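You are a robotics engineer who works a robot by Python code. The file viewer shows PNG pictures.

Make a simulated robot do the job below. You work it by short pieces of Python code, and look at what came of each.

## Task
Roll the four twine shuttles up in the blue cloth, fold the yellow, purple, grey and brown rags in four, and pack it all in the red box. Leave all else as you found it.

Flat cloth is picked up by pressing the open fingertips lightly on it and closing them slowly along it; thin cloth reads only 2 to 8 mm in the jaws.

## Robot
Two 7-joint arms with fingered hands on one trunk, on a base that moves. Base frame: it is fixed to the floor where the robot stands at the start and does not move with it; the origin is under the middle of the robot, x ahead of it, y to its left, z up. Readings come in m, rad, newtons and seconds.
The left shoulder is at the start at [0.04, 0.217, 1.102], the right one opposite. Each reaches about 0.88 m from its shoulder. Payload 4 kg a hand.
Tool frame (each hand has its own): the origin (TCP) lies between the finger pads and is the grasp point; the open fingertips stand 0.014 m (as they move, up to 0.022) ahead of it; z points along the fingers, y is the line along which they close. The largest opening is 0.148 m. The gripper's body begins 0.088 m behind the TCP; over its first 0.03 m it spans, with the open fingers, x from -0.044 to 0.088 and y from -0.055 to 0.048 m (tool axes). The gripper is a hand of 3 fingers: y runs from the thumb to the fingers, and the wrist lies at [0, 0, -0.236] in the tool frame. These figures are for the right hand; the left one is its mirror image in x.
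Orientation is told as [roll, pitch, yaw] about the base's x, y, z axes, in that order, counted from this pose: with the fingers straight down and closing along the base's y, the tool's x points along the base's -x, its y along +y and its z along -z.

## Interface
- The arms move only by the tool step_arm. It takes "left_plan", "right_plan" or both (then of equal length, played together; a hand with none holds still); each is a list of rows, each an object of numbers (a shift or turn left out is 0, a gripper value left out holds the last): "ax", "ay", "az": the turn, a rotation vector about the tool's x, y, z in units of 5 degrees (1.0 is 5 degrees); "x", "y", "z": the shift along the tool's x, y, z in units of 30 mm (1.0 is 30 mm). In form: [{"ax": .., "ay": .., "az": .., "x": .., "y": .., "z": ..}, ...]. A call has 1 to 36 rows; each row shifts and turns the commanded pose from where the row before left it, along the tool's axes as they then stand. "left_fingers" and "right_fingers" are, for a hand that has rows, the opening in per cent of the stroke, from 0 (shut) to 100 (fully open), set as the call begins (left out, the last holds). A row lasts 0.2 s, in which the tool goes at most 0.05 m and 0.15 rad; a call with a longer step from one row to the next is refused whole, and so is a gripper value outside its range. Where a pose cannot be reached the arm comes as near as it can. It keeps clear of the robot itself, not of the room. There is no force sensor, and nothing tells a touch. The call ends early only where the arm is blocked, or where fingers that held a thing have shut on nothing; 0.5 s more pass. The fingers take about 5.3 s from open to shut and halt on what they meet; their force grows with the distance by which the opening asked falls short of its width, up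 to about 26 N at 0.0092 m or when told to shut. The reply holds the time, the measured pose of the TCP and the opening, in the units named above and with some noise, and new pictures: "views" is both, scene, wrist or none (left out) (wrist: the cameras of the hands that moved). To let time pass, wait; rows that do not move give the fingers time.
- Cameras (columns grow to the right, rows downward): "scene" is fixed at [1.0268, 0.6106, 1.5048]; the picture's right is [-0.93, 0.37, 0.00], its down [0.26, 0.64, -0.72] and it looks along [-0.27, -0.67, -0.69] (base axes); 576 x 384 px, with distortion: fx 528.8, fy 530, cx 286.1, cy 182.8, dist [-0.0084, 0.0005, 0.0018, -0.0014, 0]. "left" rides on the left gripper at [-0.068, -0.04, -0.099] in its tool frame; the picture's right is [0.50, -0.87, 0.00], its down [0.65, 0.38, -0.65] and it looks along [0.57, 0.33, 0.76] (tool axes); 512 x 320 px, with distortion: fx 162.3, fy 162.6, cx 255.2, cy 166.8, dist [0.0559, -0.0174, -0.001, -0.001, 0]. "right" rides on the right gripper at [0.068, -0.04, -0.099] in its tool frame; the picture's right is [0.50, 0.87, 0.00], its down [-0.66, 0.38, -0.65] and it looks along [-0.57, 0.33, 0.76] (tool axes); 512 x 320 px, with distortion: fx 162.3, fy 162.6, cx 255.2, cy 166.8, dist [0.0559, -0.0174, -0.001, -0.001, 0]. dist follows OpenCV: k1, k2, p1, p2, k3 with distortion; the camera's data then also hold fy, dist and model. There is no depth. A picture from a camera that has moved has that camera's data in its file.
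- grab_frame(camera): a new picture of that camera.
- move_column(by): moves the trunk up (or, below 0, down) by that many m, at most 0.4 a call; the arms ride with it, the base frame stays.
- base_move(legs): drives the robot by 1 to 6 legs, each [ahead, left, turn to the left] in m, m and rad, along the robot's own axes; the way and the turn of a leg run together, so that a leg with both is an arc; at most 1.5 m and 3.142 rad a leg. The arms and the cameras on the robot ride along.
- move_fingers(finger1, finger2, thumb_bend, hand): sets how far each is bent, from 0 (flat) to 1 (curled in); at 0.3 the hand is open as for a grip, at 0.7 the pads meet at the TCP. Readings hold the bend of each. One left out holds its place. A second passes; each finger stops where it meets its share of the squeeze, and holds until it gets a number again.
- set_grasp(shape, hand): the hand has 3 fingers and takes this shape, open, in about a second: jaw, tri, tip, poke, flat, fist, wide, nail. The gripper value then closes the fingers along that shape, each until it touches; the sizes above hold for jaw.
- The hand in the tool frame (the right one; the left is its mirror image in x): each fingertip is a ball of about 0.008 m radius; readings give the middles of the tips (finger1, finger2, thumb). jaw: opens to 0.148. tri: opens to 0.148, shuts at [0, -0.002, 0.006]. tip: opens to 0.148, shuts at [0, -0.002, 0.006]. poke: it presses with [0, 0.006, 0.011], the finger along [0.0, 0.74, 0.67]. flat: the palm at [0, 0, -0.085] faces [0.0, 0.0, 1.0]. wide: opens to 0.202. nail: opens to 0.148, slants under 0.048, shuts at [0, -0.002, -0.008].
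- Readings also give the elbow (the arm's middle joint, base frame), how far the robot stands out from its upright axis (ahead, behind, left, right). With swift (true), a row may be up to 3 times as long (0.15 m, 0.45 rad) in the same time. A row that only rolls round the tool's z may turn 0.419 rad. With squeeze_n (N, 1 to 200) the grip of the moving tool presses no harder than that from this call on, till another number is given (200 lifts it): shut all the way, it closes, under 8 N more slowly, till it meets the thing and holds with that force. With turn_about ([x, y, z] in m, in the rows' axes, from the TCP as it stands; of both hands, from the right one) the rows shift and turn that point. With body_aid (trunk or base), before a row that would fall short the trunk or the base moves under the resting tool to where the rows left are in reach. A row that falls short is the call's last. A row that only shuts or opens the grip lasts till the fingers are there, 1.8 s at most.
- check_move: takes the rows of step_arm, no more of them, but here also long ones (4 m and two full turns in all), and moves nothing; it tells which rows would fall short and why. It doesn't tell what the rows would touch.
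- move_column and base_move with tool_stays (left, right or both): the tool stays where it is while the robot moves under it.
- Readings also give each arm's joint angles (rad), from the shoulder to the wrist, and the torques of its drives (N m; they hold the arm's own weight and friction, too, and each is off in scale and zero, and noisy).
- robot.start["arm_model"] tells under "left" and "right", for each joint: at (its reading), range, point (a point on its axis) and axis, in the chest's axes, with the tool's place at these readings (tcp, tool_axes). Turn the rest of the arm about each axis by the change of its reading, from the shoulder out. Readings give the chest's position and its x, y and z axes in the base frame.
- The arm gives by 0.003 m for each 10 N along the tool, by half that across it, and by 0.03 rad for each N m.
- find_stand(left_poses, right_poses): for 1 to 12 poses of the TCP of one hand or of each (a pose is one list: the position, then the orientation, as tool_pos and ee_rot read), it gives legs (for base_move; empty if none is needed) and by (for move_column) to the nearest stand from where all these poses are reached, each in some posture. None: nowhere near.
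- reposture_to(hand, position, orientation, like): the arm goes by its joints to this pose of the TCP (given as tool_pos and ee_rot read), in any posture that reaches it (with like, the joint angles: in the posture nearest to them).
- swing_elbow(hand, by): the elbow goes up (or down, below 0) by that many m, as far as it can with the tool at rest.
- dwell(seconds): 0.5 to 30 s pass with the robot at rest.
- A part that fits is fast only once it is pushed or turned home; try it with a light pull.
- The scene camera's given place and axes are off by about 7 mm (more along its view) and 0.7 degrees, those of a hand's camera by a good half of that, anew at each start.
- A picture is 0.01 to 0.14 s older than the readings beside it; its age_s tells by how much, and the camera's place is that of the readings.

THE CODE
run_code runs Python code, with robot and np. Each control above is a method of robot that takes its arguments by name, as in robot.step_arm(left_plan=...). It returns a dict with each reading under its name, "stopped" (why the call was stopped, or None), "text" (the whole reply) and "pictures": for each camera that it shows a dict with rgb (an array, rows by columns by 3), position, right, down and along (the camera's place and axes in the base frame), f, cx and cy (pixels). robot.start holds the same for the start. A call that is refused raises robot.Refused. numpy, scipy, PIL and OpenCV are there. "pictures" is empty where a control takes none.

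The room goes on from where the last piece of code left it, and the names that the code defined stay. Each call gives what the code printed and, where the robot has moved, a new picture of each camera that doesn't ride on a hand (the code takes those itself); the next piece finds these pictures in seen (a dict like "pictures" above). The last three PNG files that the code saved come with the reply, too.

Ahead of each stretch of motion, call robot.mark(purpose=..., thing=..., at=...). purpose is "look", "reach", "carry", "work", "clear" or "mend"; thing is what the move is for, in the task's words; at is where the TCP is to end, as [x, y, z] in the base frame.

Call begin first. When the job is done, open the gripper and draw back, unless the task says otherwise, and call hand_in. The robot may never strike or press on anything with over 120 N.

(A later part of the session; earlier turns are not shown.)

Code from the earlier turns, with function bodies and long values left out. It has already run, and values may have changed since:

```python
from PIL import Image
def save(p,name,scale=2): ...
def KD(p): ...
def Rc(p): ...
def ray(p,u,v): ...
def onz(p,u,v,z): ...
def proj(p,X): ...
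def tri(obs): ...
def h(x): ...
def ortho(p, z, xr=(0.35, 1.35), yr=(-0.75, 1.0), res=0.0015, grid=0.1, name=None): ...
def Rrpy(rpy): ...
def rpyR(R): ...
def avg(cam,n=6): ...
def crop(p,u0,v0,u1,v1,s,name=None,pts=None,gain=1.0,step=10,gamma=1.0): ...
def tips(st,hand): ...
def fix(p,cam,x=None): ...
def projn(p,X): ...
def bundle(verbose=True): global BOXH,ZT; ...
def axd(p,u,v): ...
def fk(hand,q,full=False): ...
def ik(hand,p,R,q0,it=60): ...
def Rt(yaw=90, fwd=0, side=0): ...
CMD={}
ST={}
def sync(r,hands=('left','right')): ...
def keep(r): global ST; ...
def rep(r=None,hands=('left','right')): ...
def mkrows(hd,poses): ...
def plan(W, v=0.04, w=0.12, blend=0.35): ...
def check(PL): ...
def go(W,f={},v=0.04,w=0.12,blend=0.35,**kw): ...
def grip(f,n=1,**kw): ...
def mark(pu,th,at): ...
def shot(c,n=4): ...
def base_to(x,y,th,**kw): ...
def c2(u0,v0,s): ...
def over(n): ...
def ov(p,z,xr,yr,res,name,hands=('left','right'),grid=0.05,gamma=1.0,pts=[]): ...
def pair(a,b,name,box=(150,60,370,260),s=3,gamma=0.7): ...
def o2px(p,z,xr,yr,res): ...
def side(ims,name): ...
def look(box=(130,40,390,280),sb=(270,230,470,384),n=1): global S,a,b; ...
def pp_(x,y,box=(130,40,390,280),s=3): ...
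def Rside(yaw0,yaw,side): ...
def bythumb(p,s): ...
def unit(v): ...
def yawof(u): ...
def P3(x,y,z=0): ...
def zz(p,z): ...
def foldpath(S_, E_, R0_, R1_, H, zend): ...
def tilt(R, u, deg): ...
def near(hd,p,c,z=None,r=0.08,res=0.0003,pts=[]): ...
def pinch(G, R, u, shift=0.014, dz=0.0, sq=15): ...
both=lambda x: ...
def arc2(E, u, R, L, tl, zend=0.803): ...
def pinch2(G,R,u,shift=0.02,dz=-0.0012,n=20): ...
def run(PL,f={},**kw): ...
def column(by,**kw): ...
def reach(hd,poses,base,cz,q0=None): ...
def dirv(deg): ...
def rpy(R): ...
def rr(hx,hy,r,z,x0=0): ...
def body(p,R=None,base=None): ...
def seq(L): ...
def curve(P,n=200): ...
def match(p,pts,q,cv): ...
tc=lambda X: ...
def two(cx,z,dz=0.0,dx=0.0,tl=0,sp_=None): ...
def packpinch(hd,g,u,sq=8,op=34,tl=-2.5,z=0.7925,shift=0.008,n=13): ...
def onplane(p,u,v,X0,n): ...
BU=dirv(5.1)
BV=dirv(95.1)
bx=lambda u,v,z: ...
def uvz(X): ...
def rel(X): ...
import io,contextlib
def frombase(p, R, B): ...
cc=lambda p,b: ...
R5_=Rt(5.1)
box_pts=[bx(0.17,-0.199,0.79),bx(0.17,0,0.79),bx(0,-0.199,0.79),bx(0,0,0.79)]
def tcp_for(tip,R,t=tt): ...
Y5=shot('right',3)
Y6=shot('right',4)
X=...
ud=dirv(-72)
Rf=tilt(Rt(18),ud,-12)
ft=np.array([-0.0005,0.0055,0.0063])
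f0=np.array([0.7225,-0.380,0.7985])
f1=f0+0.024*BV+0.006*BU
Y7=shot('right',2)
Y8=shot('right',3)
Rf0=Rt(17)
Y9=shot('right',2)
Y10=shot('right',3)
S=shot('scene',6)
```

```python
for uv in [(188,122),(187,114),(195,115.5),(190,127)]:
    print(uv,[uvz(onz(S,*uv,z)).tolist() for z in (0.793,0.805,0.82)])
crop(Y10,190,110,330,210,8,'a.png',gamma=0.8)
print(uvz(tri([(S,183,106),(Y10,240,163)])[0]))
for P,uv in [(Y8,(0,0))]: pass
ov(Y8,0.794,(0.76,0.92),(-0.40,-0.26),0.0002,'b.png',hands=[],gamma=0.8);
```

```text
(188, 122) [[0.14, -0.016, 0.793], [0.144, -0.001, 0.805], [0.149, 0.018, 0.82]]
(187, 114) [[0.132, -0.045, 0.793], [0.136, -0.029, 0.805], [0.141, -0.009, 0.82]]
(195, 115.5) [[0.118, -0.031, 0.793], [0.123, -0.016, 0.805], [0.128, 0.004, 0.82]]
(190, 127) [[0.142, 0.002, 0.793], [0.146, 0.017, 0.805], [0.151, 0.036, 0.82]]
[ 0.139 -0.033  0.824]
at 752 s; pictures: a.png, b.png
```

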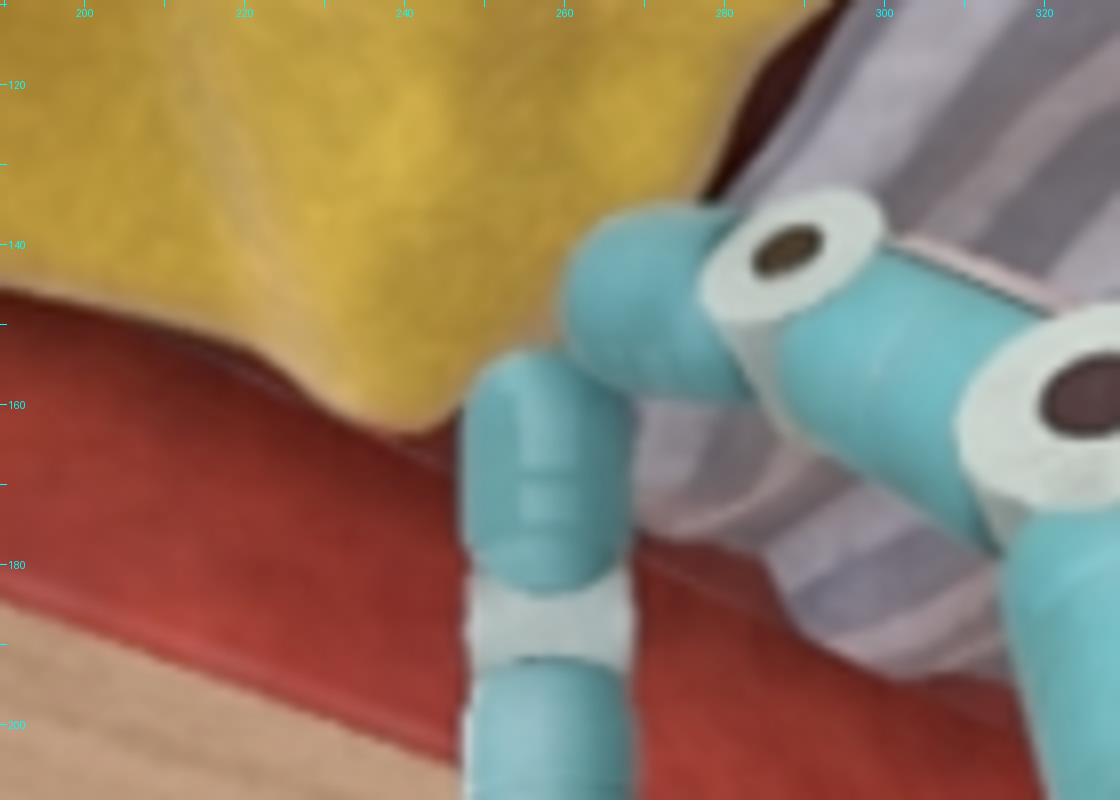

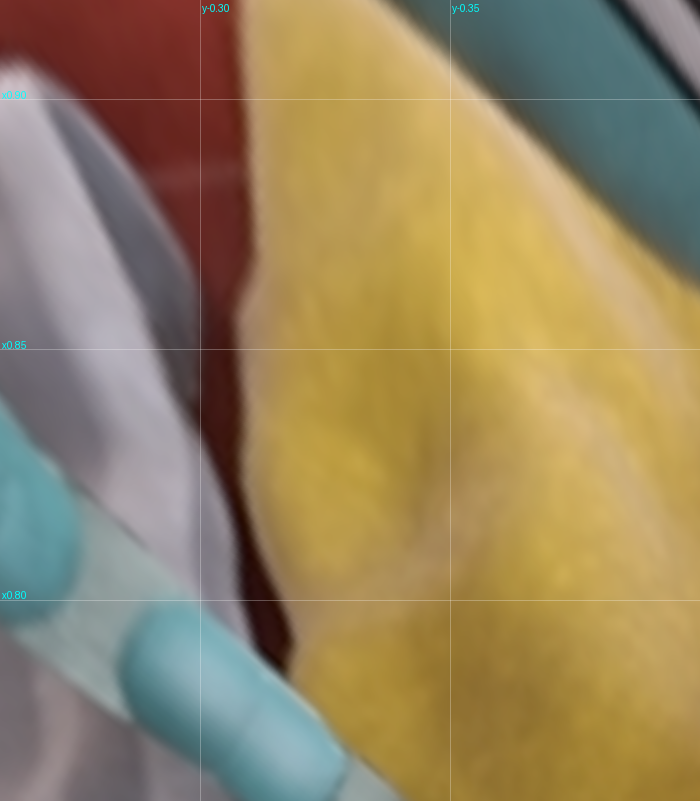

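```python
Rn=Rrpy(ST['right_ee_rot']); Tn=np.array(ST['right_tool_pos'])
for nm,uv in [('knuckle',(116,149)),('mid',(141,108)),('knuckle outer',(77,152))]:
    X=onplane(Y10,*uv,Tn+0.012*Rn[:,0],Rn[:,0]); print(nm,(Rn.T@(X-Tn)).round(3))
crop(Y10,130,0,260,170,6,'a.png',gamma=0.8)
with contextlib.redirect_stdout(io.StringIO()): X=match(S,[(164,88),(172,88),(180,87.5),(188,83),(196,78)],Y10,[(160,135),(163,110),(162,85),(158,55),(152,20),(146,0)])
print([uvz(x).tolist() for x in X])
```

```text
knuckle [ 0.012 -0.067 -0.052]
mid [ 0.012 -0.074 -0.022]
knuckle outer [ 0.012 -0.074 -0.058]
[[0.153, -0.131, 0.816], [0.133, -0.137, 0.806], [0.113, -0.145, 0.796], [0.09, -0.152, 0.798], [0.067, -0.16, 0.8]]
at 752 s; pictures: a.png
```

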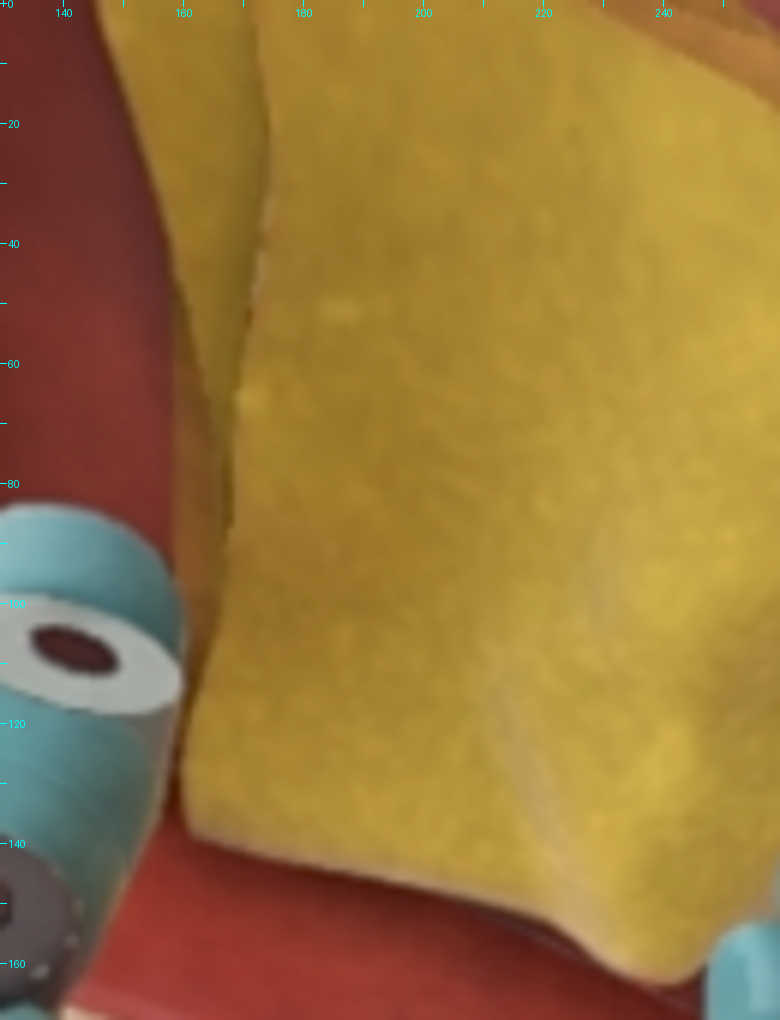

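```python
ud=dirv(-45); Rk=tilt(Rt(45),ud,18); tt=np.array(ST['right_fingertips'][2])
s0=bx(0.112,-0.139,0.7975); s1=bx(0.106,-0.168,0.7975)
mark('work','yellow rag',tcp_for(s1,Rk,tt))
PL=plan({'right':[(tcp_for(zz(s0,0.85),Rk,tt),Rk),(tcp_for(zz(s0,0.81),Rk,tt),Rk),(tcp_for(s0,Rk,tt),Rk)]},v=[0.02,0.012,0.005],w=0.13); run(PL)
print([uvz(x).tolist() for x in tips(ST,'right')])
Y11=shot('right',2)
go({'right':[(tcp_for(s1,Rk,tt),Rk)]},v=0.005); print([uvz(x).tolist() for x in tips(ST,'right')]); rep(hands=['right'])
Y12=shot('right',3)
side([crop(Y11,40,0,400,260,2,gamma=0.8),crop(Y12,40,0,400,260,2,gamma=0.8)],'a.png')
S=shot('scene',4); crop(S,140,50,260,140,9,'c.png',gamma=0.6);
```

```text
[[0.051, -0.081, 0.825], [0.064, -0.072, 0.825], [0.112, -0.14, 0.799]]
[[0.045, -0.11, 0.824], [0.058, -0.1, 0.825], [0.104, -0.168, 0.799]]
t 756.5 stopped: None base [0.247, -0.3456, 0.097] chest [0.2529, -0.3436, 1.1845]
right [ 0.7933 -0.4195  0.8288] [17.7 -0.3 45.2] w 0.0721 err mm [-0.5 -0.4  0.9] deg [-0.  -0.4  0.2]
   tips [[0.0082, 0.0053, 0.0064], [-0.0078, 0.0049, 0.0055], [0.001, -0.0811, 0.0054]] bend [0.69, 0.69, 0.34]
   q [1.279, 0.496, -1.463, 1.299, -2.032, 1.723, 1.121] tq [17.41, 2.45, 5.36, 1.91, 0.24, 0.34, 0.02] elbow [0.645, -0.67, 1.092]
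at 757 s; pictures: scene, a.png, c.png
```

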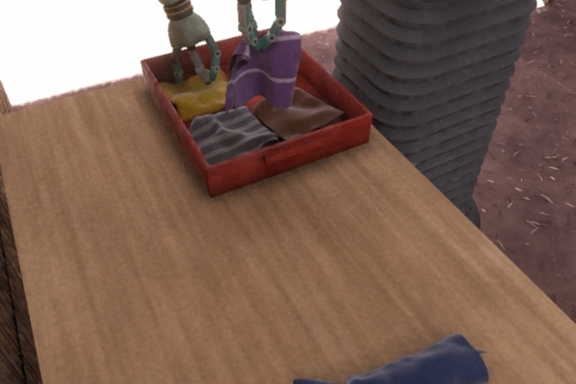

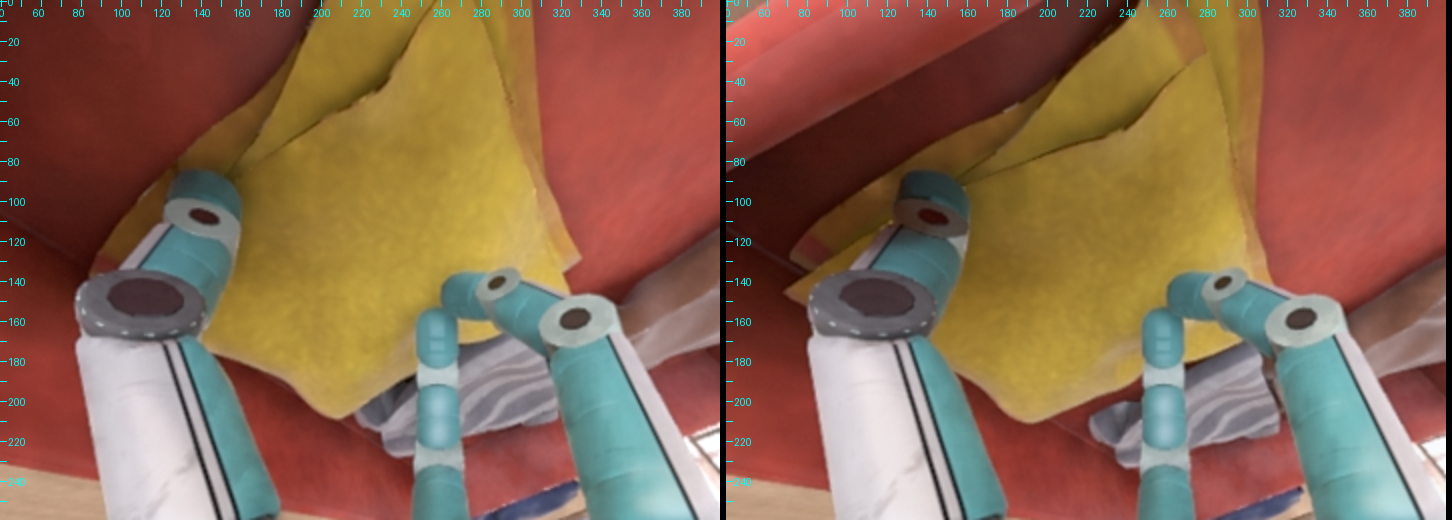

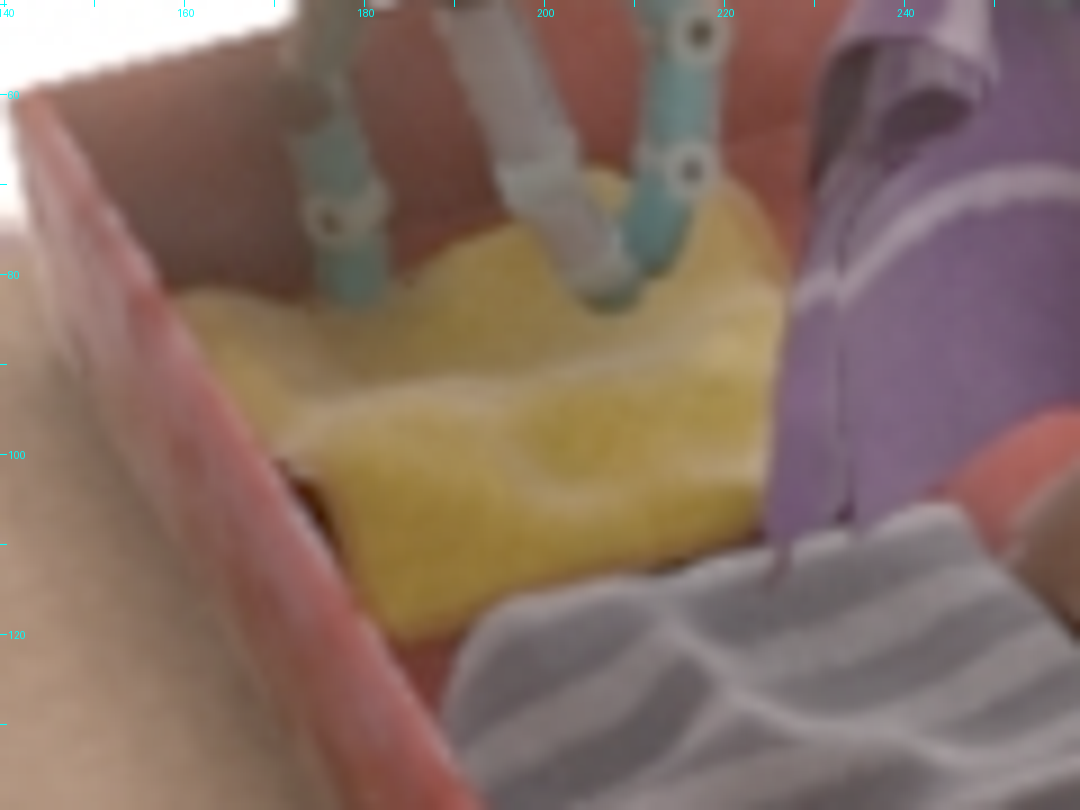

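```python
mark('clear','yellow rag',bx(0.065,-0.075,0.905))
go({'right':[(tcp_for(zz(s1,0.825)+0.004*BV,Rk,tt),Rk),(bx(0.065,-0.075,0.905),Rt(25))]},v=[0.01,0.022],w=0.1); rep(hands=['right'])
Y13=shot('right',4); crop(Y13,100,0,400,230,4,'a.png',gamma=0.8)
ov(Y13,0.80,(0.68,0.95),(-0.54,-0.26),0.0004,'b.png',hands=[],gamma=0.8,pts=box_pts)
S=shot('scene',6); crop(S,140,50,260,140,9,'c.png',gamma=0.6);
```

```text
t 758.8 stopped: None base [0.247, -0.3456, 0.097] chest [0.2533, -0.3434, 1.1844]
right [ 0.798  -0.385   0.9047] [ 0.1 -0.2 24.8] w 0.0728 err mm [-1.4 -1.1 -0.3] deg [ 0.2 -0.1 -0.2]
   tips [[0.0082, 0.0053, 0.0064], [-0.0078, 0.0049, 0.0055], [0.0, -0.0819, 0.0042]] bend [0.69, 0.69, 0.34]
   q [1.463, 0.403, -1.531, 1.511, -2.281, 1.89, 1.74] tq [20.09, -0.09, 7.11, 1.33, 0.05, 0.1, -0.02] elbow [0.665, -0.636, 1.149]
at 760 s; pictures: scene, a.png, b.png, c.png
```

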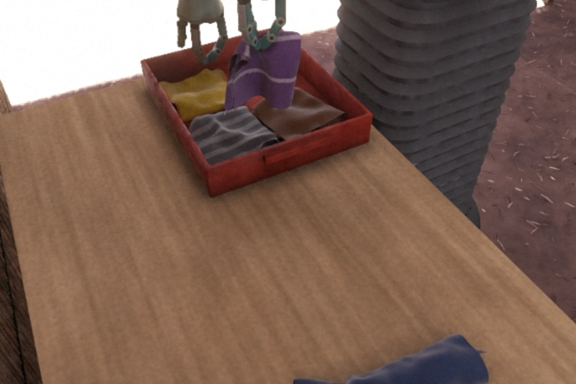

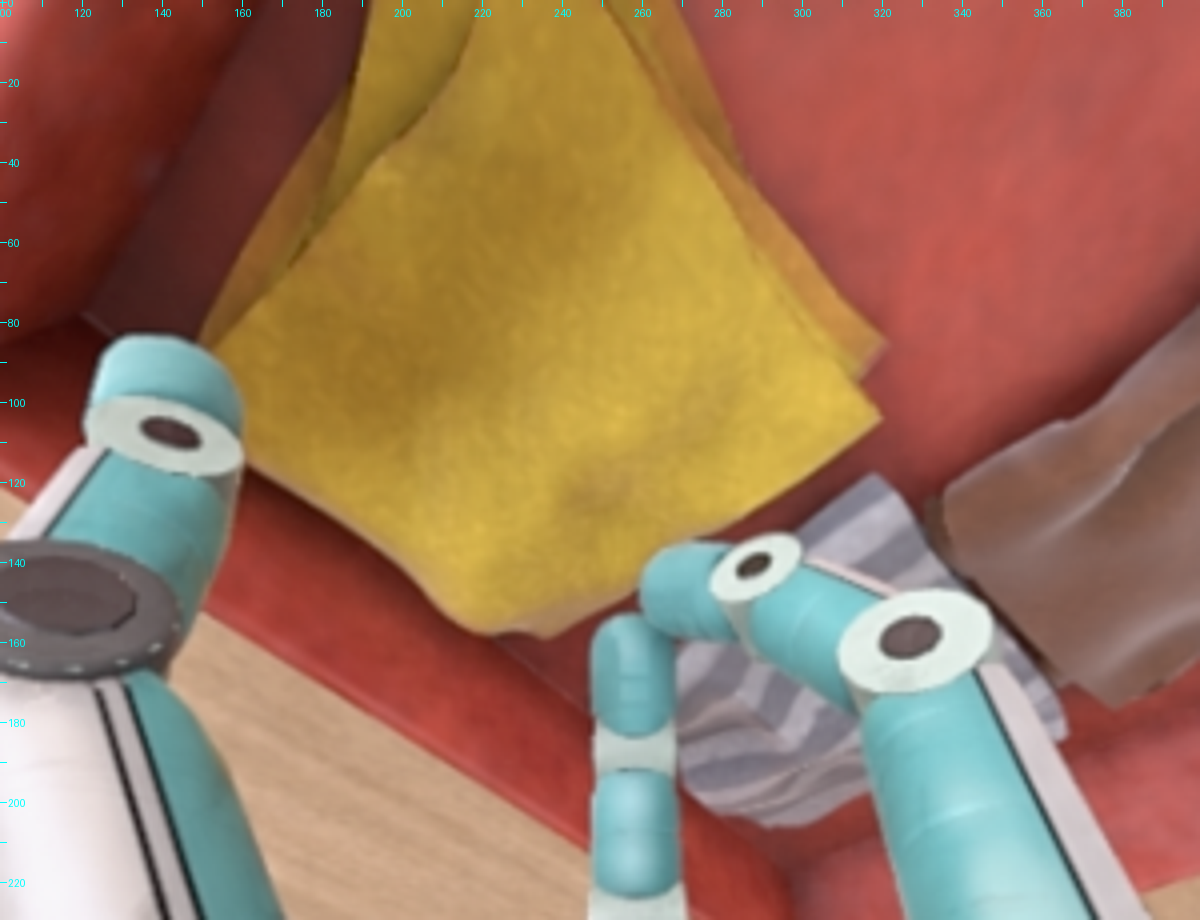

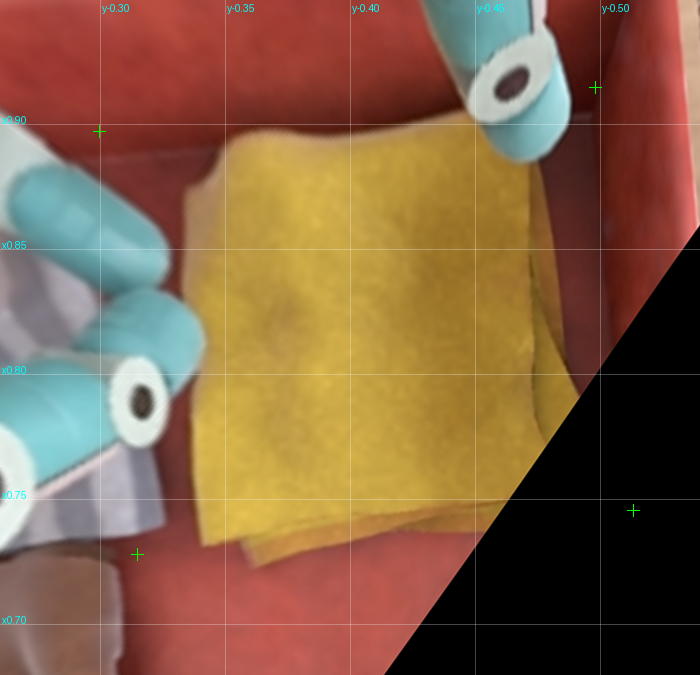

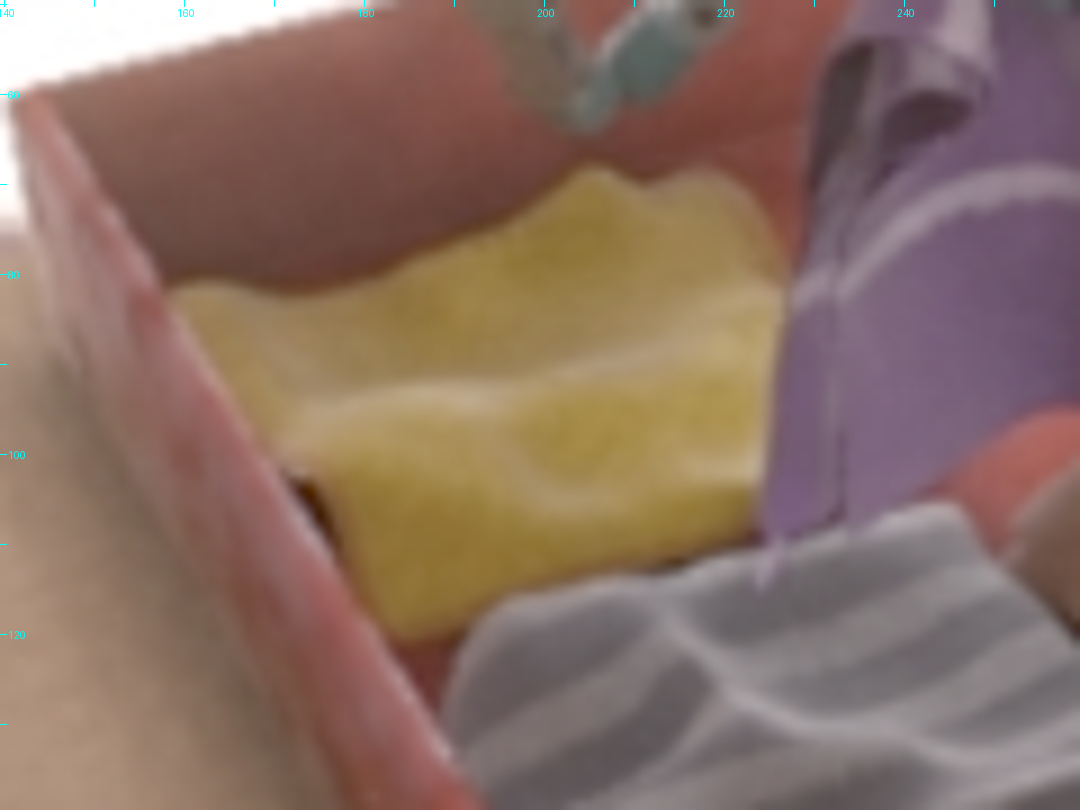

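```python
uu=-0.082
park=np.array([0.64,-0.70,1.0])
mark('carry','purple rag',bx(uu,-0.035,0.812))
cR=CMD['right'][0].copy(); cL=CMD['left'][0].copy()
W={'right':[(np.array([0.77,-0.56,0.98]),Rt(15)),(park,Rt(5)),(park,Rt(5))],
   'left':[(cL+0.25*(bx(uu,-0.11,1.045)-cL),R5_),(bx(uu,-0.11,1.04),R5_),(bx(uu,-0.122,0.985),R5_)]}
PL=plan(W,v=[0.035,0.028,0.016],blend=0.3); check(PL)
print(np.round([np.linalg.norm((a[0]-b[0])[:2]) for a,b in zip(PL['right'],PL['left'])],2))
run(PL,{'right':40}); rep()
S=shot('scene',4); crop(S,130,0,400,210,4,'a.png',gamma=0.7)
Ll=shot('left',2); save(Ll,'l.png',2); Rr=shot('right',2); save(Rr,'r.png',2)
```

```text
17 rows: every row is in reach
left fingertips at the last pose, as now bent (base frame): [[0.661, -0.445, 0.979], [0.651, -0.444, 0.979], [0.659, -0.461, 0.981]]
right fingertips at the last pose, as now bent (base frame): [[0.631, -0.697, 0.993], [0.646, -0.695, 0.993], [0.646, -0.783, 0.994]]
[0.25 0.26 0.28 0.3  0.32 0.32 0.32 0.31 0.3  0.3  0.29 0.28 0.27 0.27 0.26 0.26 0.26]
t 764.5 stopped: None base [0.247, -0.3456, 0.097] chest [0.2521, -0.3467, 1.185]
left [ 0.6574 -0.4438  0.9856] [0.  0.1 5.2] w 0.0084 err mm [0.2 0.  0.6] deg [-0.   0.1  0.1]
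   tips [[-0.0042, -0.0016, 0.0057], [0.0055, 0.0019, 0.0062], [-0.0002, -0.0175, 0.0045]] bend [0.71, 0.7, 0.63]
   q [1.754, -0.126, -1.658, 1.566, -1.932, 1.758, -0.449] tq [13.29, 2.23, 7.49, -0.82, 0.02, -0.07, 0.04] elbow [0.624, -0.164, 1.249]
right [ 0.6388 -0.7007  0.9991] [ 0.2 -0.1  4.8] w 0.0605 err mm [-1.2 -0.7 -0.9] deg [ 0.2 -0.1 -0.2]
   tips [[0.0327, 0.0196, 0.0056], [-0.0315, 0.0199, 0.0063], [0.0002, -0.0379, 0.0051]] bend [0.54, 0.54, 0.53]
   q [1.644, 1.384, -1.464, 2.182, -2.182, 2.108, 1.674] tq [8.5, -0.74, 6.75, 0.65, 0.15, 0.03, -0.03] elbow [0.441, -0.897, 1.196]
at 765 s; pictures: scene, a.png, l.png, r.png
```

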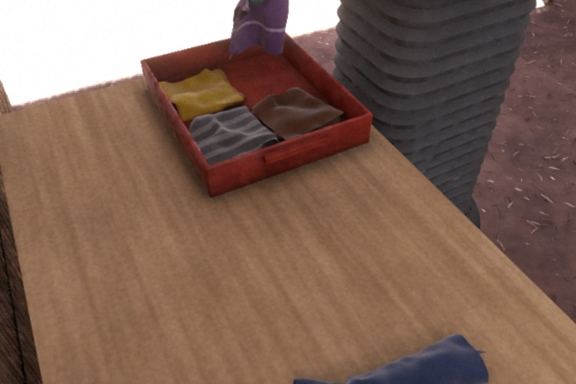

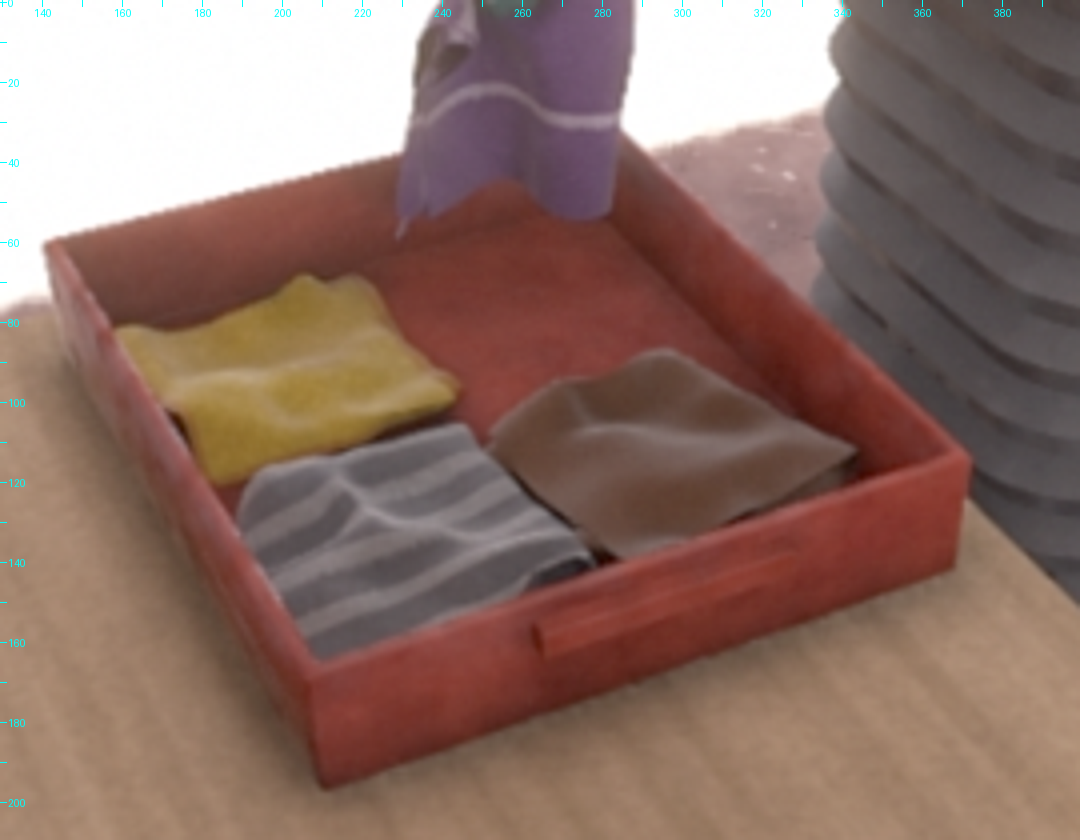

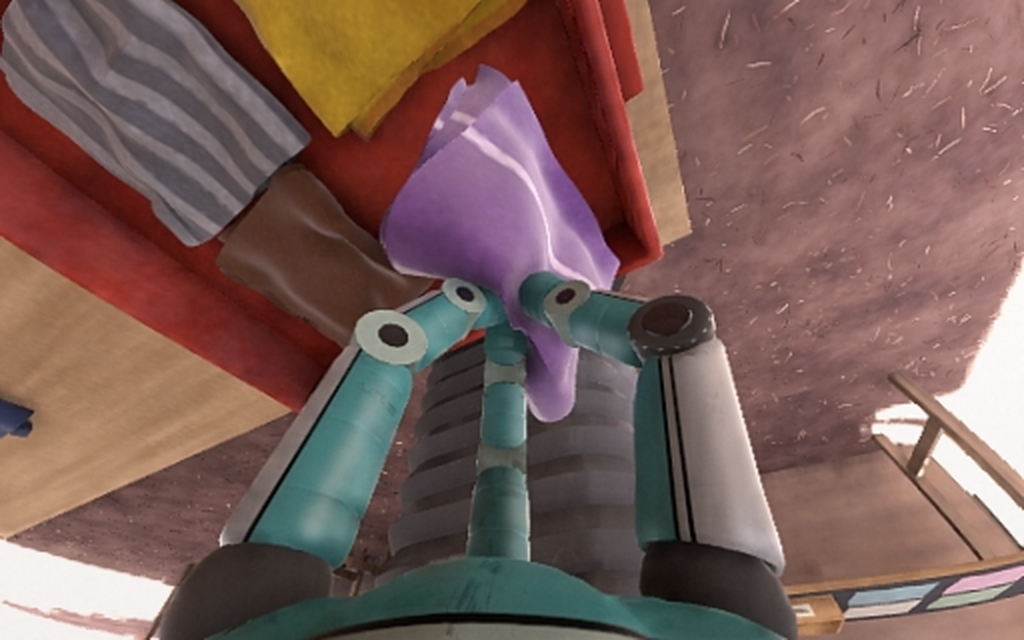

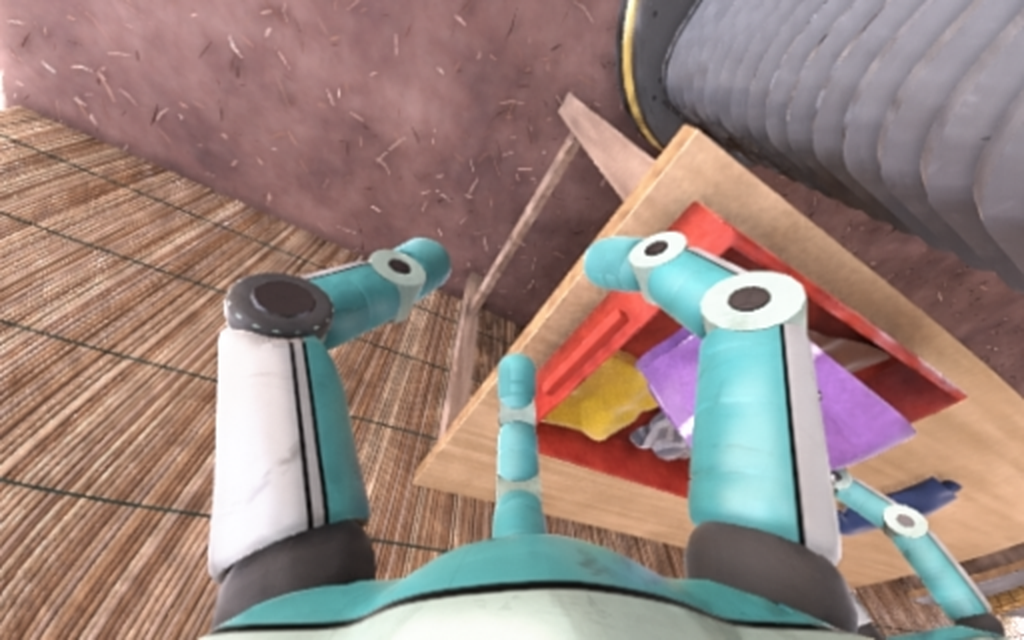

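```python
print(uvz(tri([(S,229.5,58),(Ll,241,32)])[0]))
go({'left':[(bx(uu,-0.142,0.960),R5_),(bx(uu,-0.142,0.946),R5_),(bx(uu,-0.098,0.897),R5_),(bx(uu,-0.052,0.847),R5_),(bx(uu,-0.028,0.816),R5_)]},v=[0.012,0.012,0.014,0.014,0.01])
rep(hands=['left'])
S=shot('scene',4); crop(S,130,0,400,210,4,'a.png',gamma=0.7)
Ll=shot('left',3); save(Ll,'l.png',2)
ov(Ll,0.797,(0.53,0.80),(-0.56,-0.26),0.0004,'b.png',hands=['left'],gamma=0.8,pts=[bx(-0.17,-0.199,0.79),bx(-0.17,0,0.79),bx(0,-0.199,0.79),bx(0,0,0.79)]);
```

```text
[-0.016 -0.146  0.838]
t 768.8 stopped: None base [0.247, -0.3456, 0.097] chest [0.252, -0.3461, 1.185]
left [ 0.649  -0.35    0.8166] [-0.1  0.1  5.2] w 0.0084 err mm [0.2 0.2 0.6] deg [-0.1  0.1  0.1]
   tips [[-0.0042, -0.0016, 0.0057], [0.0055, 0.0019, 0.0062], [-0.0002, -0.0175, 0.0045]] bend [0.71, 0.7, 0.63]
   q [1.477, 0.089, -1.892, 1.763, -2.171, 1.503, -0.304] tq [12.28, 0.66, 6.33, 0.32, -0.08, -0.12, 0.15] elbow [0.626, -0.084, 1.142]
at 769 s; pictures: scene, a.png, l.png, b.png
```

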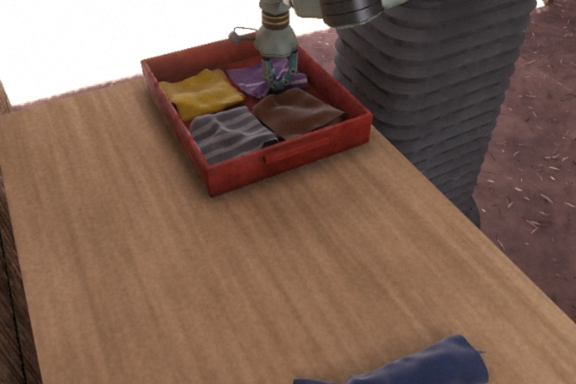

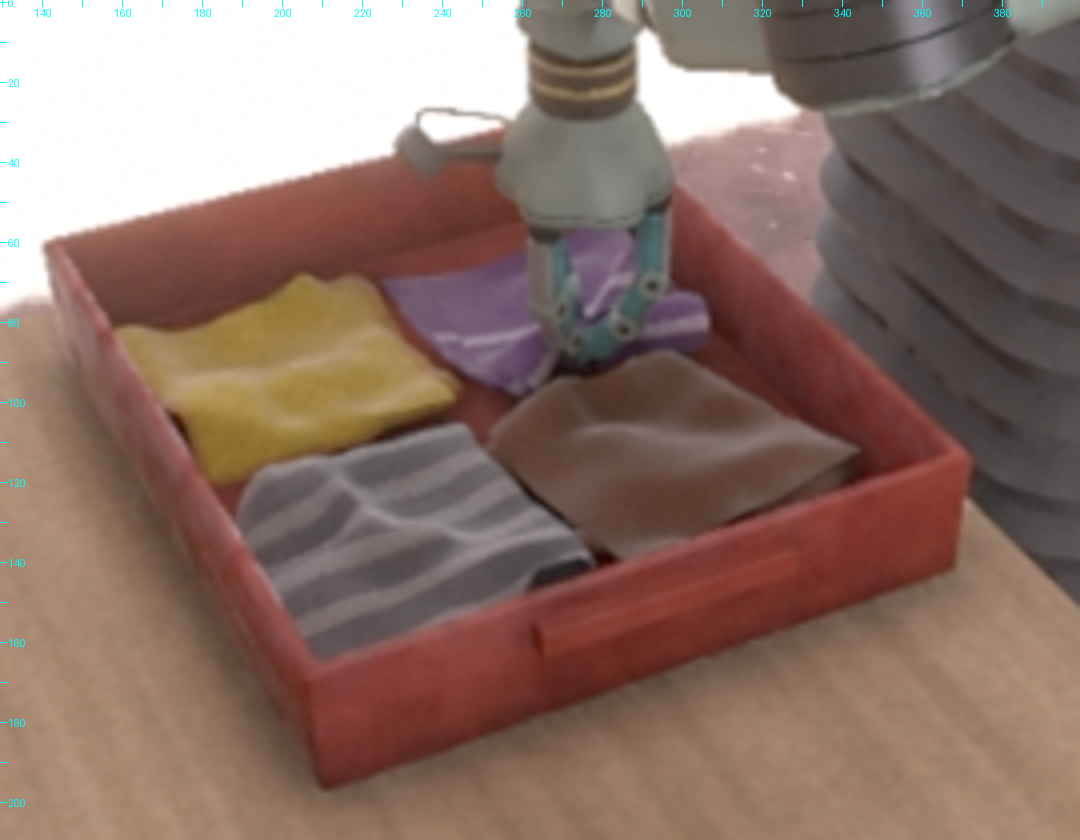

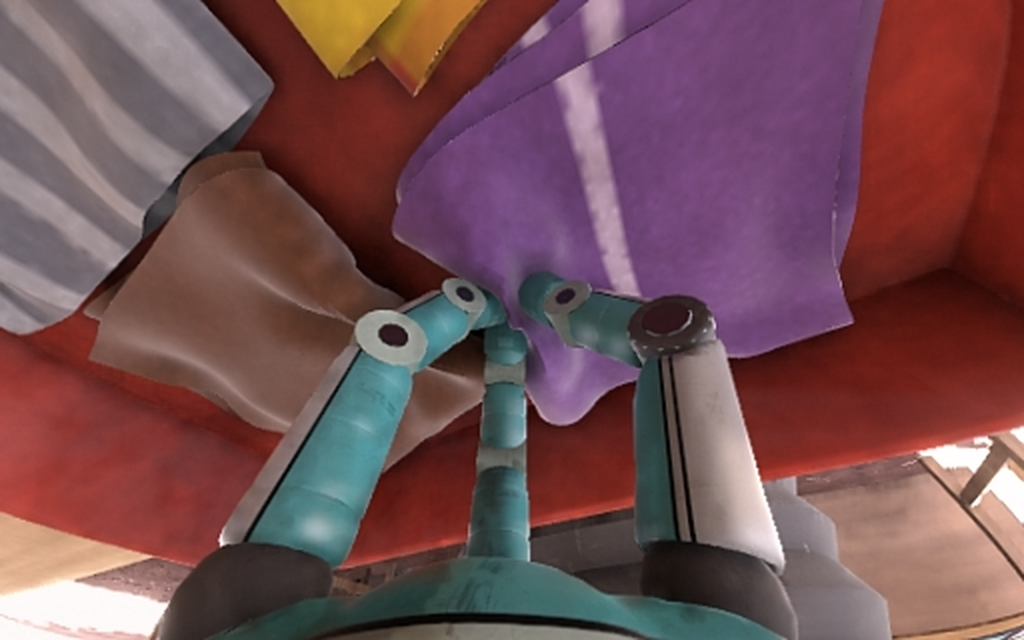

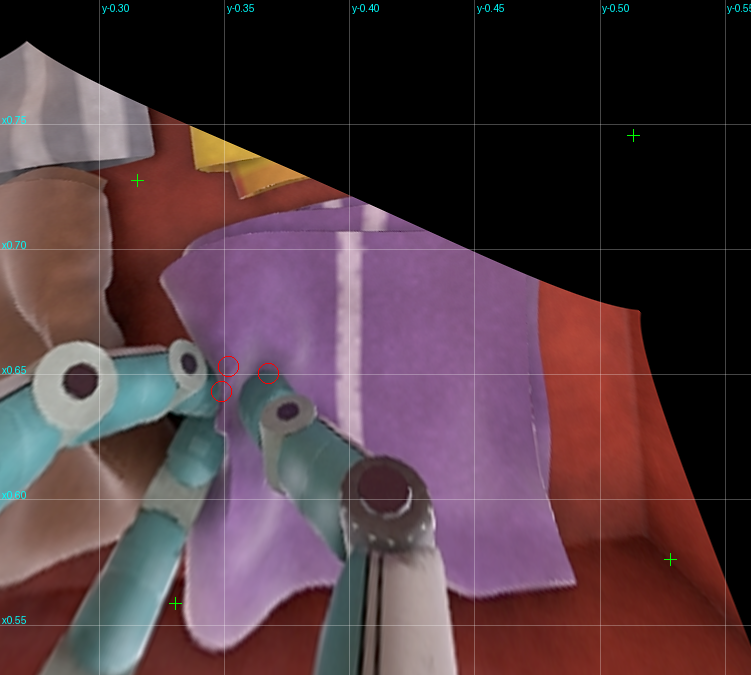

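```python
go({'left':[(bx(uu+0.007,-0.024,0.817),R5_)]},v=0.005)
mark('clear','purple rag',bx(uu+0.007,-0.016,0.88))
grip({'left':22},n=1)
go({'left':[(bx(uu+0.007,-0.018,0.836),R5_),(bx(uu+0.007,-0.014,0.885),R5_)]},v=[0.01,0.02])
rep(hands=['left'])
S=shot('scene',4); crop(S,130,0,400,210,4,'a.png',gamma=0.7)
Ll=shot('left',3); save(Ll,'l.png',2)
ov(Ll,0.797,(0.53,0.80),(-0.56,-0.26),0.0004,'b.png',hands=['left'],gamma=0.8,pts=[bx(-0.17,-0.199,0.79),bx(-0.17,0,0.79),bx(0,-0.199,0.79),bx(0,0,0.79)]);
```

```text
t 772.4 stopped: None base [0.247, -0.3456, 0.097] chest [0.252, -0.3461, 1.1844]
left [ 0.6545 -0.3351  0.8852] [0.  0.1 5.2] w 0.0325 err mm [-0.   0.5  0.2] deg [-0.   0.1  0.1]
   tips [[-0.0212, 0.0118, 0.0046], [0.0215, 0.0125, 0.0068], [0.0007, -0.0239, 0.0057]] bend [0.61, 0.61, 0.62]
   q [1.6, 0.148, -1.812, 1.841, -2.079, 1.59, -0.36] tq [13.58, 0.58, 7.85, -0.39, 0.05, -0.04, 0.16] elbow [0.626, -0.063, 1.189]
at 772 s; pictures: scene, a.png, l.png, b.png
```

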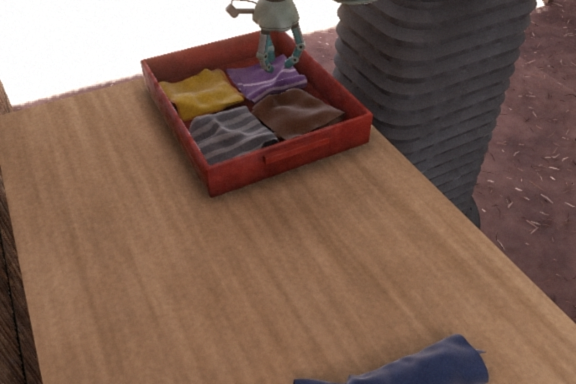

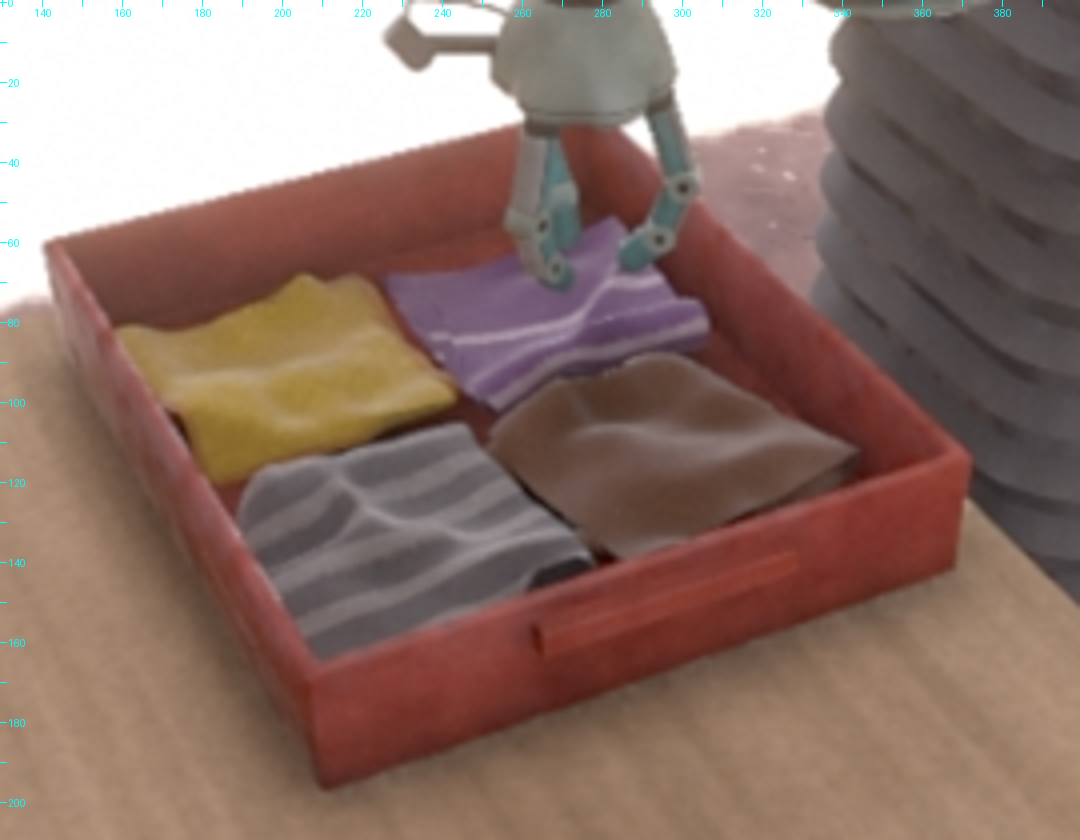

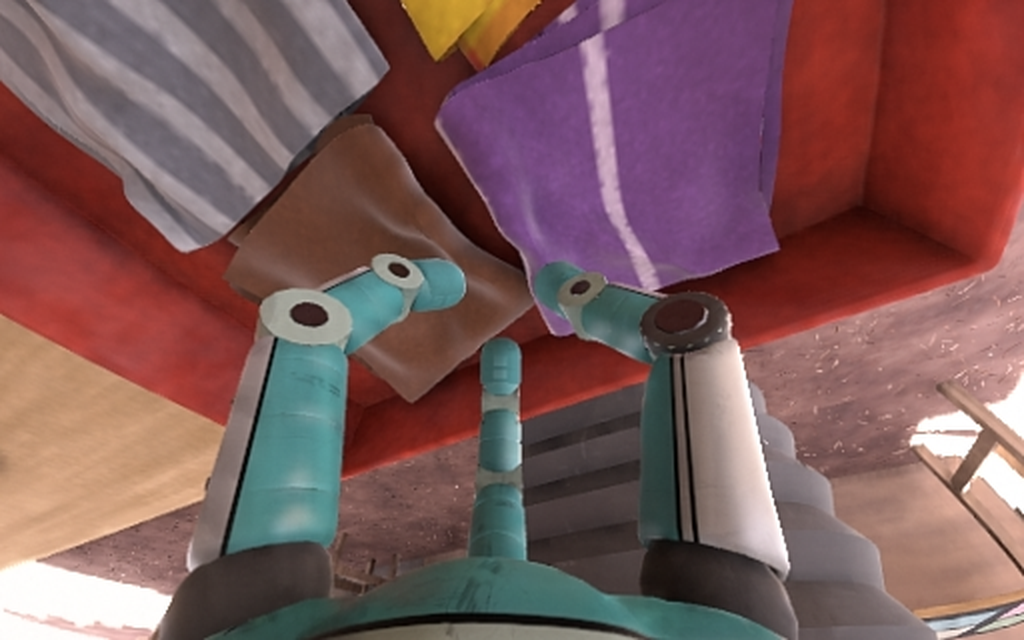

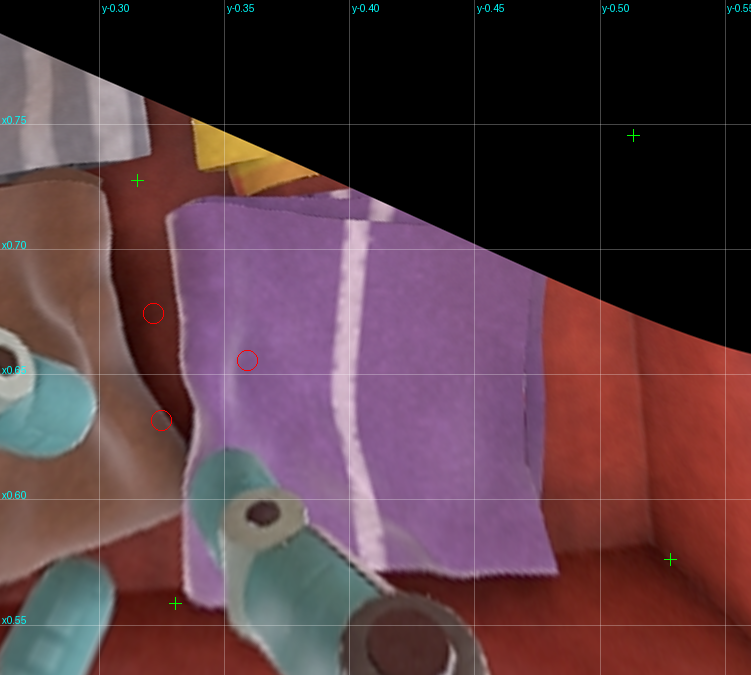

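```python
S=shot('scene',6); crop(S,270,320,510,384,5,'a.png',gamma=0.6)
ov(S,0.81,(0.55,0.95),(0.28,0.46),0.0005,'b.png',hands=[],gamma=0.6)
for B in [(0.232,-0.20,0.089),(0.228,-0.17,0.07),(0.226,-0.15,0.04)]:
    q0=[1.6,0.9,-1.7,1.3,-2.0,1.6,1.5]
    print(B,reach('left',[(np.array([0.72,0.0,0.95]),Rt(100)),(np.array([0.745,0.365,0.90]),Rt(183)),(np.array([0.745,0.365,0.799]),Rt(183)),(np.array([0.745,0.365,0.97]),Rt(183)),(bx(0,0.2,0.97),Rt(185)),(bx(0,-0.06,0.95),Rt(185)),(bx(0,-0.06,0.88),Rt(185)),(bx(0,0,0.83),Rt(185))],B,1.185))
```

```text
(0.232, -0.2, 0.089) ['0:j5 0.75', '0:j5 0.75', '0:j4 0.74', '0:j5 0.71', '0:j5 0.58', '18:j2 0.03', '21:j2 0.03', '0:j2 0.15']
(0.228, -0.17, 0.07) ['0:j5 0.74', '0:j5 0.72', '0:j5 0.78', '0:j5 0.68', '0:j5 0.56', '38:j2 0.03', '39:j2 0.03', '0:j2 0.06']
(0.226, -0.15, 0.04) ['0:j5 0.73', '0:j5 0.71', '0:j5 0.76', '0:j5 0.67', '0:j5 0.55', '45:j2 0.03', '48:j2 0.03', '0:j2 0.03']
at 772 s; pictures: a.png, b.png
```

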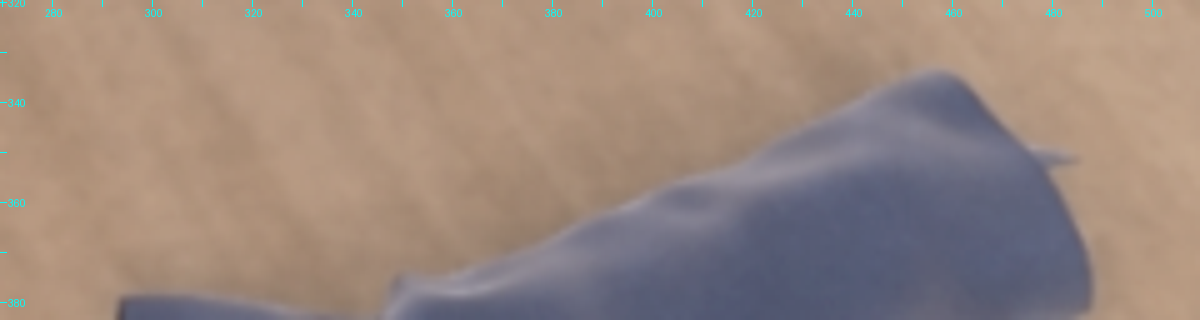

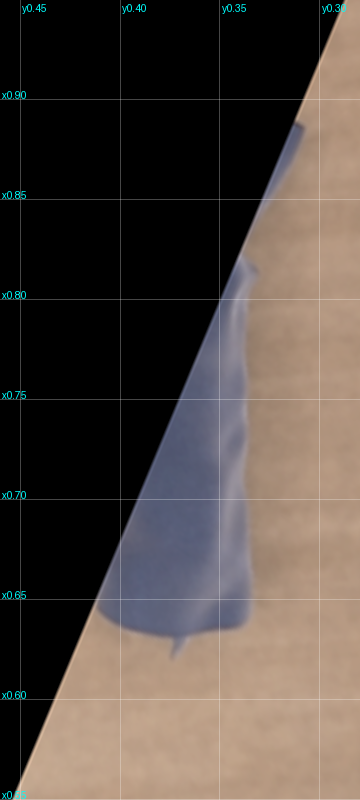

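```python
P=robot.start['pictures']; print(P.keys())
ims=[Image.fromarray(P[k]['rgb']).resize((P[k]['rgb'].shape[1]*3//2,P[k]['rgb'].shape[0]*3//2),Image.LANCZOS) for k in P]
ims[0].save('a.png')
side(ims[1:],'b.png') if len(ims)>1 else None
pics=[k for k,v in globals().items() if isinstance(v,dict) and 'rgb' in v]
print([(k,np.round(globals()[k]['position'],2).tolist()) for k in pics])
```

```text
dict_keys(['scene', 'right', 'left'])
[('l', [0.6, 0.17, 1.04]), ('r_', [0.34, -0.24, 1.05]), ('S0', [1.02, 0.61, 1.5]), ('L0', [0.6, 0.17, 1.04]), ('RR0', [0.34, -0.24, 1.05]), ('F', [1.02, 0.61, 1.5]), ('FL', [0.6, 0.17, 1.04]), ('FR', [0.34, -0.24, 1.05]), ('FS', [1.02, 0.61, 1.5]), ('S1', [1.02, 0.61, 1.5]), ('R1', [0.75, 0.63, 0.9]), ('p0', [0.88, 0.07, 0.9]), ('S', [1.02, 0.61, 1.5]), ('S2', [1.02, 0.61, 1.5]), ('Rr', [0.58, -0.75, 1.1]), ('R2', [0.76, 0.63, 0.9]), ('a0', [0.64, 0.74, 0.97]), ('b0', [0.66, 0.15, 0.9]), ('R3', [0.79, 0.64, 0.9]), ('R4', [0.75, 0.57, 0.96]), ('Rr0', [0.72, -0.27, 0.96]), ('R5', [0.74, 0.54, 0.91]), ('R6', [0.74, 0.54, 0.9]), ('R7', [0.74, 0.54, 0.9]), ('Ll', [0.73, -0.37, 0.98]), ('Rr2', [0.72, -0.26, 0.91]), ('Ra', [0.73, 0.56, 0.91]), ('R8_', [0.74, 0.54, 0.9]), ('R9_', [0.74, 0.54, 0.93]), ('R10', [0.74, 0.55, 0.95]), ('R11', [0.74, 0.53, 0.9]), ('R12', [0.74, 0.53, 0.9]), ('R13', [0.75, 0.57, 0.9]), ('R14', [0.76, 0.59, 0.9]), ('R15', [0.75, 0.58, 0.9]), ('R16', [0.76, 0.59, 0.9]), ('R17', [0.74, 0.55, 0.9]), ('R18', [0.74, 0.55, 0.9]), ('R19', [0.74, 0.55, 0.9]), ('R20', [0.74, 0.55, 0.94]), ('R21', [0.74, 0.56, 0.98]), ('Y0', [0.74, -0.4, 0.91]), ('Y1', [0.74, -0.4, 0.91]), ('Y2', [0.74, -0.4, 0.91]), ('Y3', [0.73, -0.42, 0.99]), ('Y4', [0.69, -0.46, 0.92]), ('Y5', [0.7, -0.49, 0.91]), ('Y6', [0.76, -0.47, 1.01]), ('Y7', [0.67, -0.42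, 0.92]), ('Y8', [0.67, -0.4, 0.91]), ('Y9', [0.67, -0.42, 0.91]), ('Y10', [0.75, -0.4, 0.99]), ('Y11', [0.8, -0.49, 0.91]), ('Y12', [0.8, -0.52, 0.91]), ('Y13', [0.75, -0.45, 1.01])]
at 772 s; pictures: a.png, b.png
```

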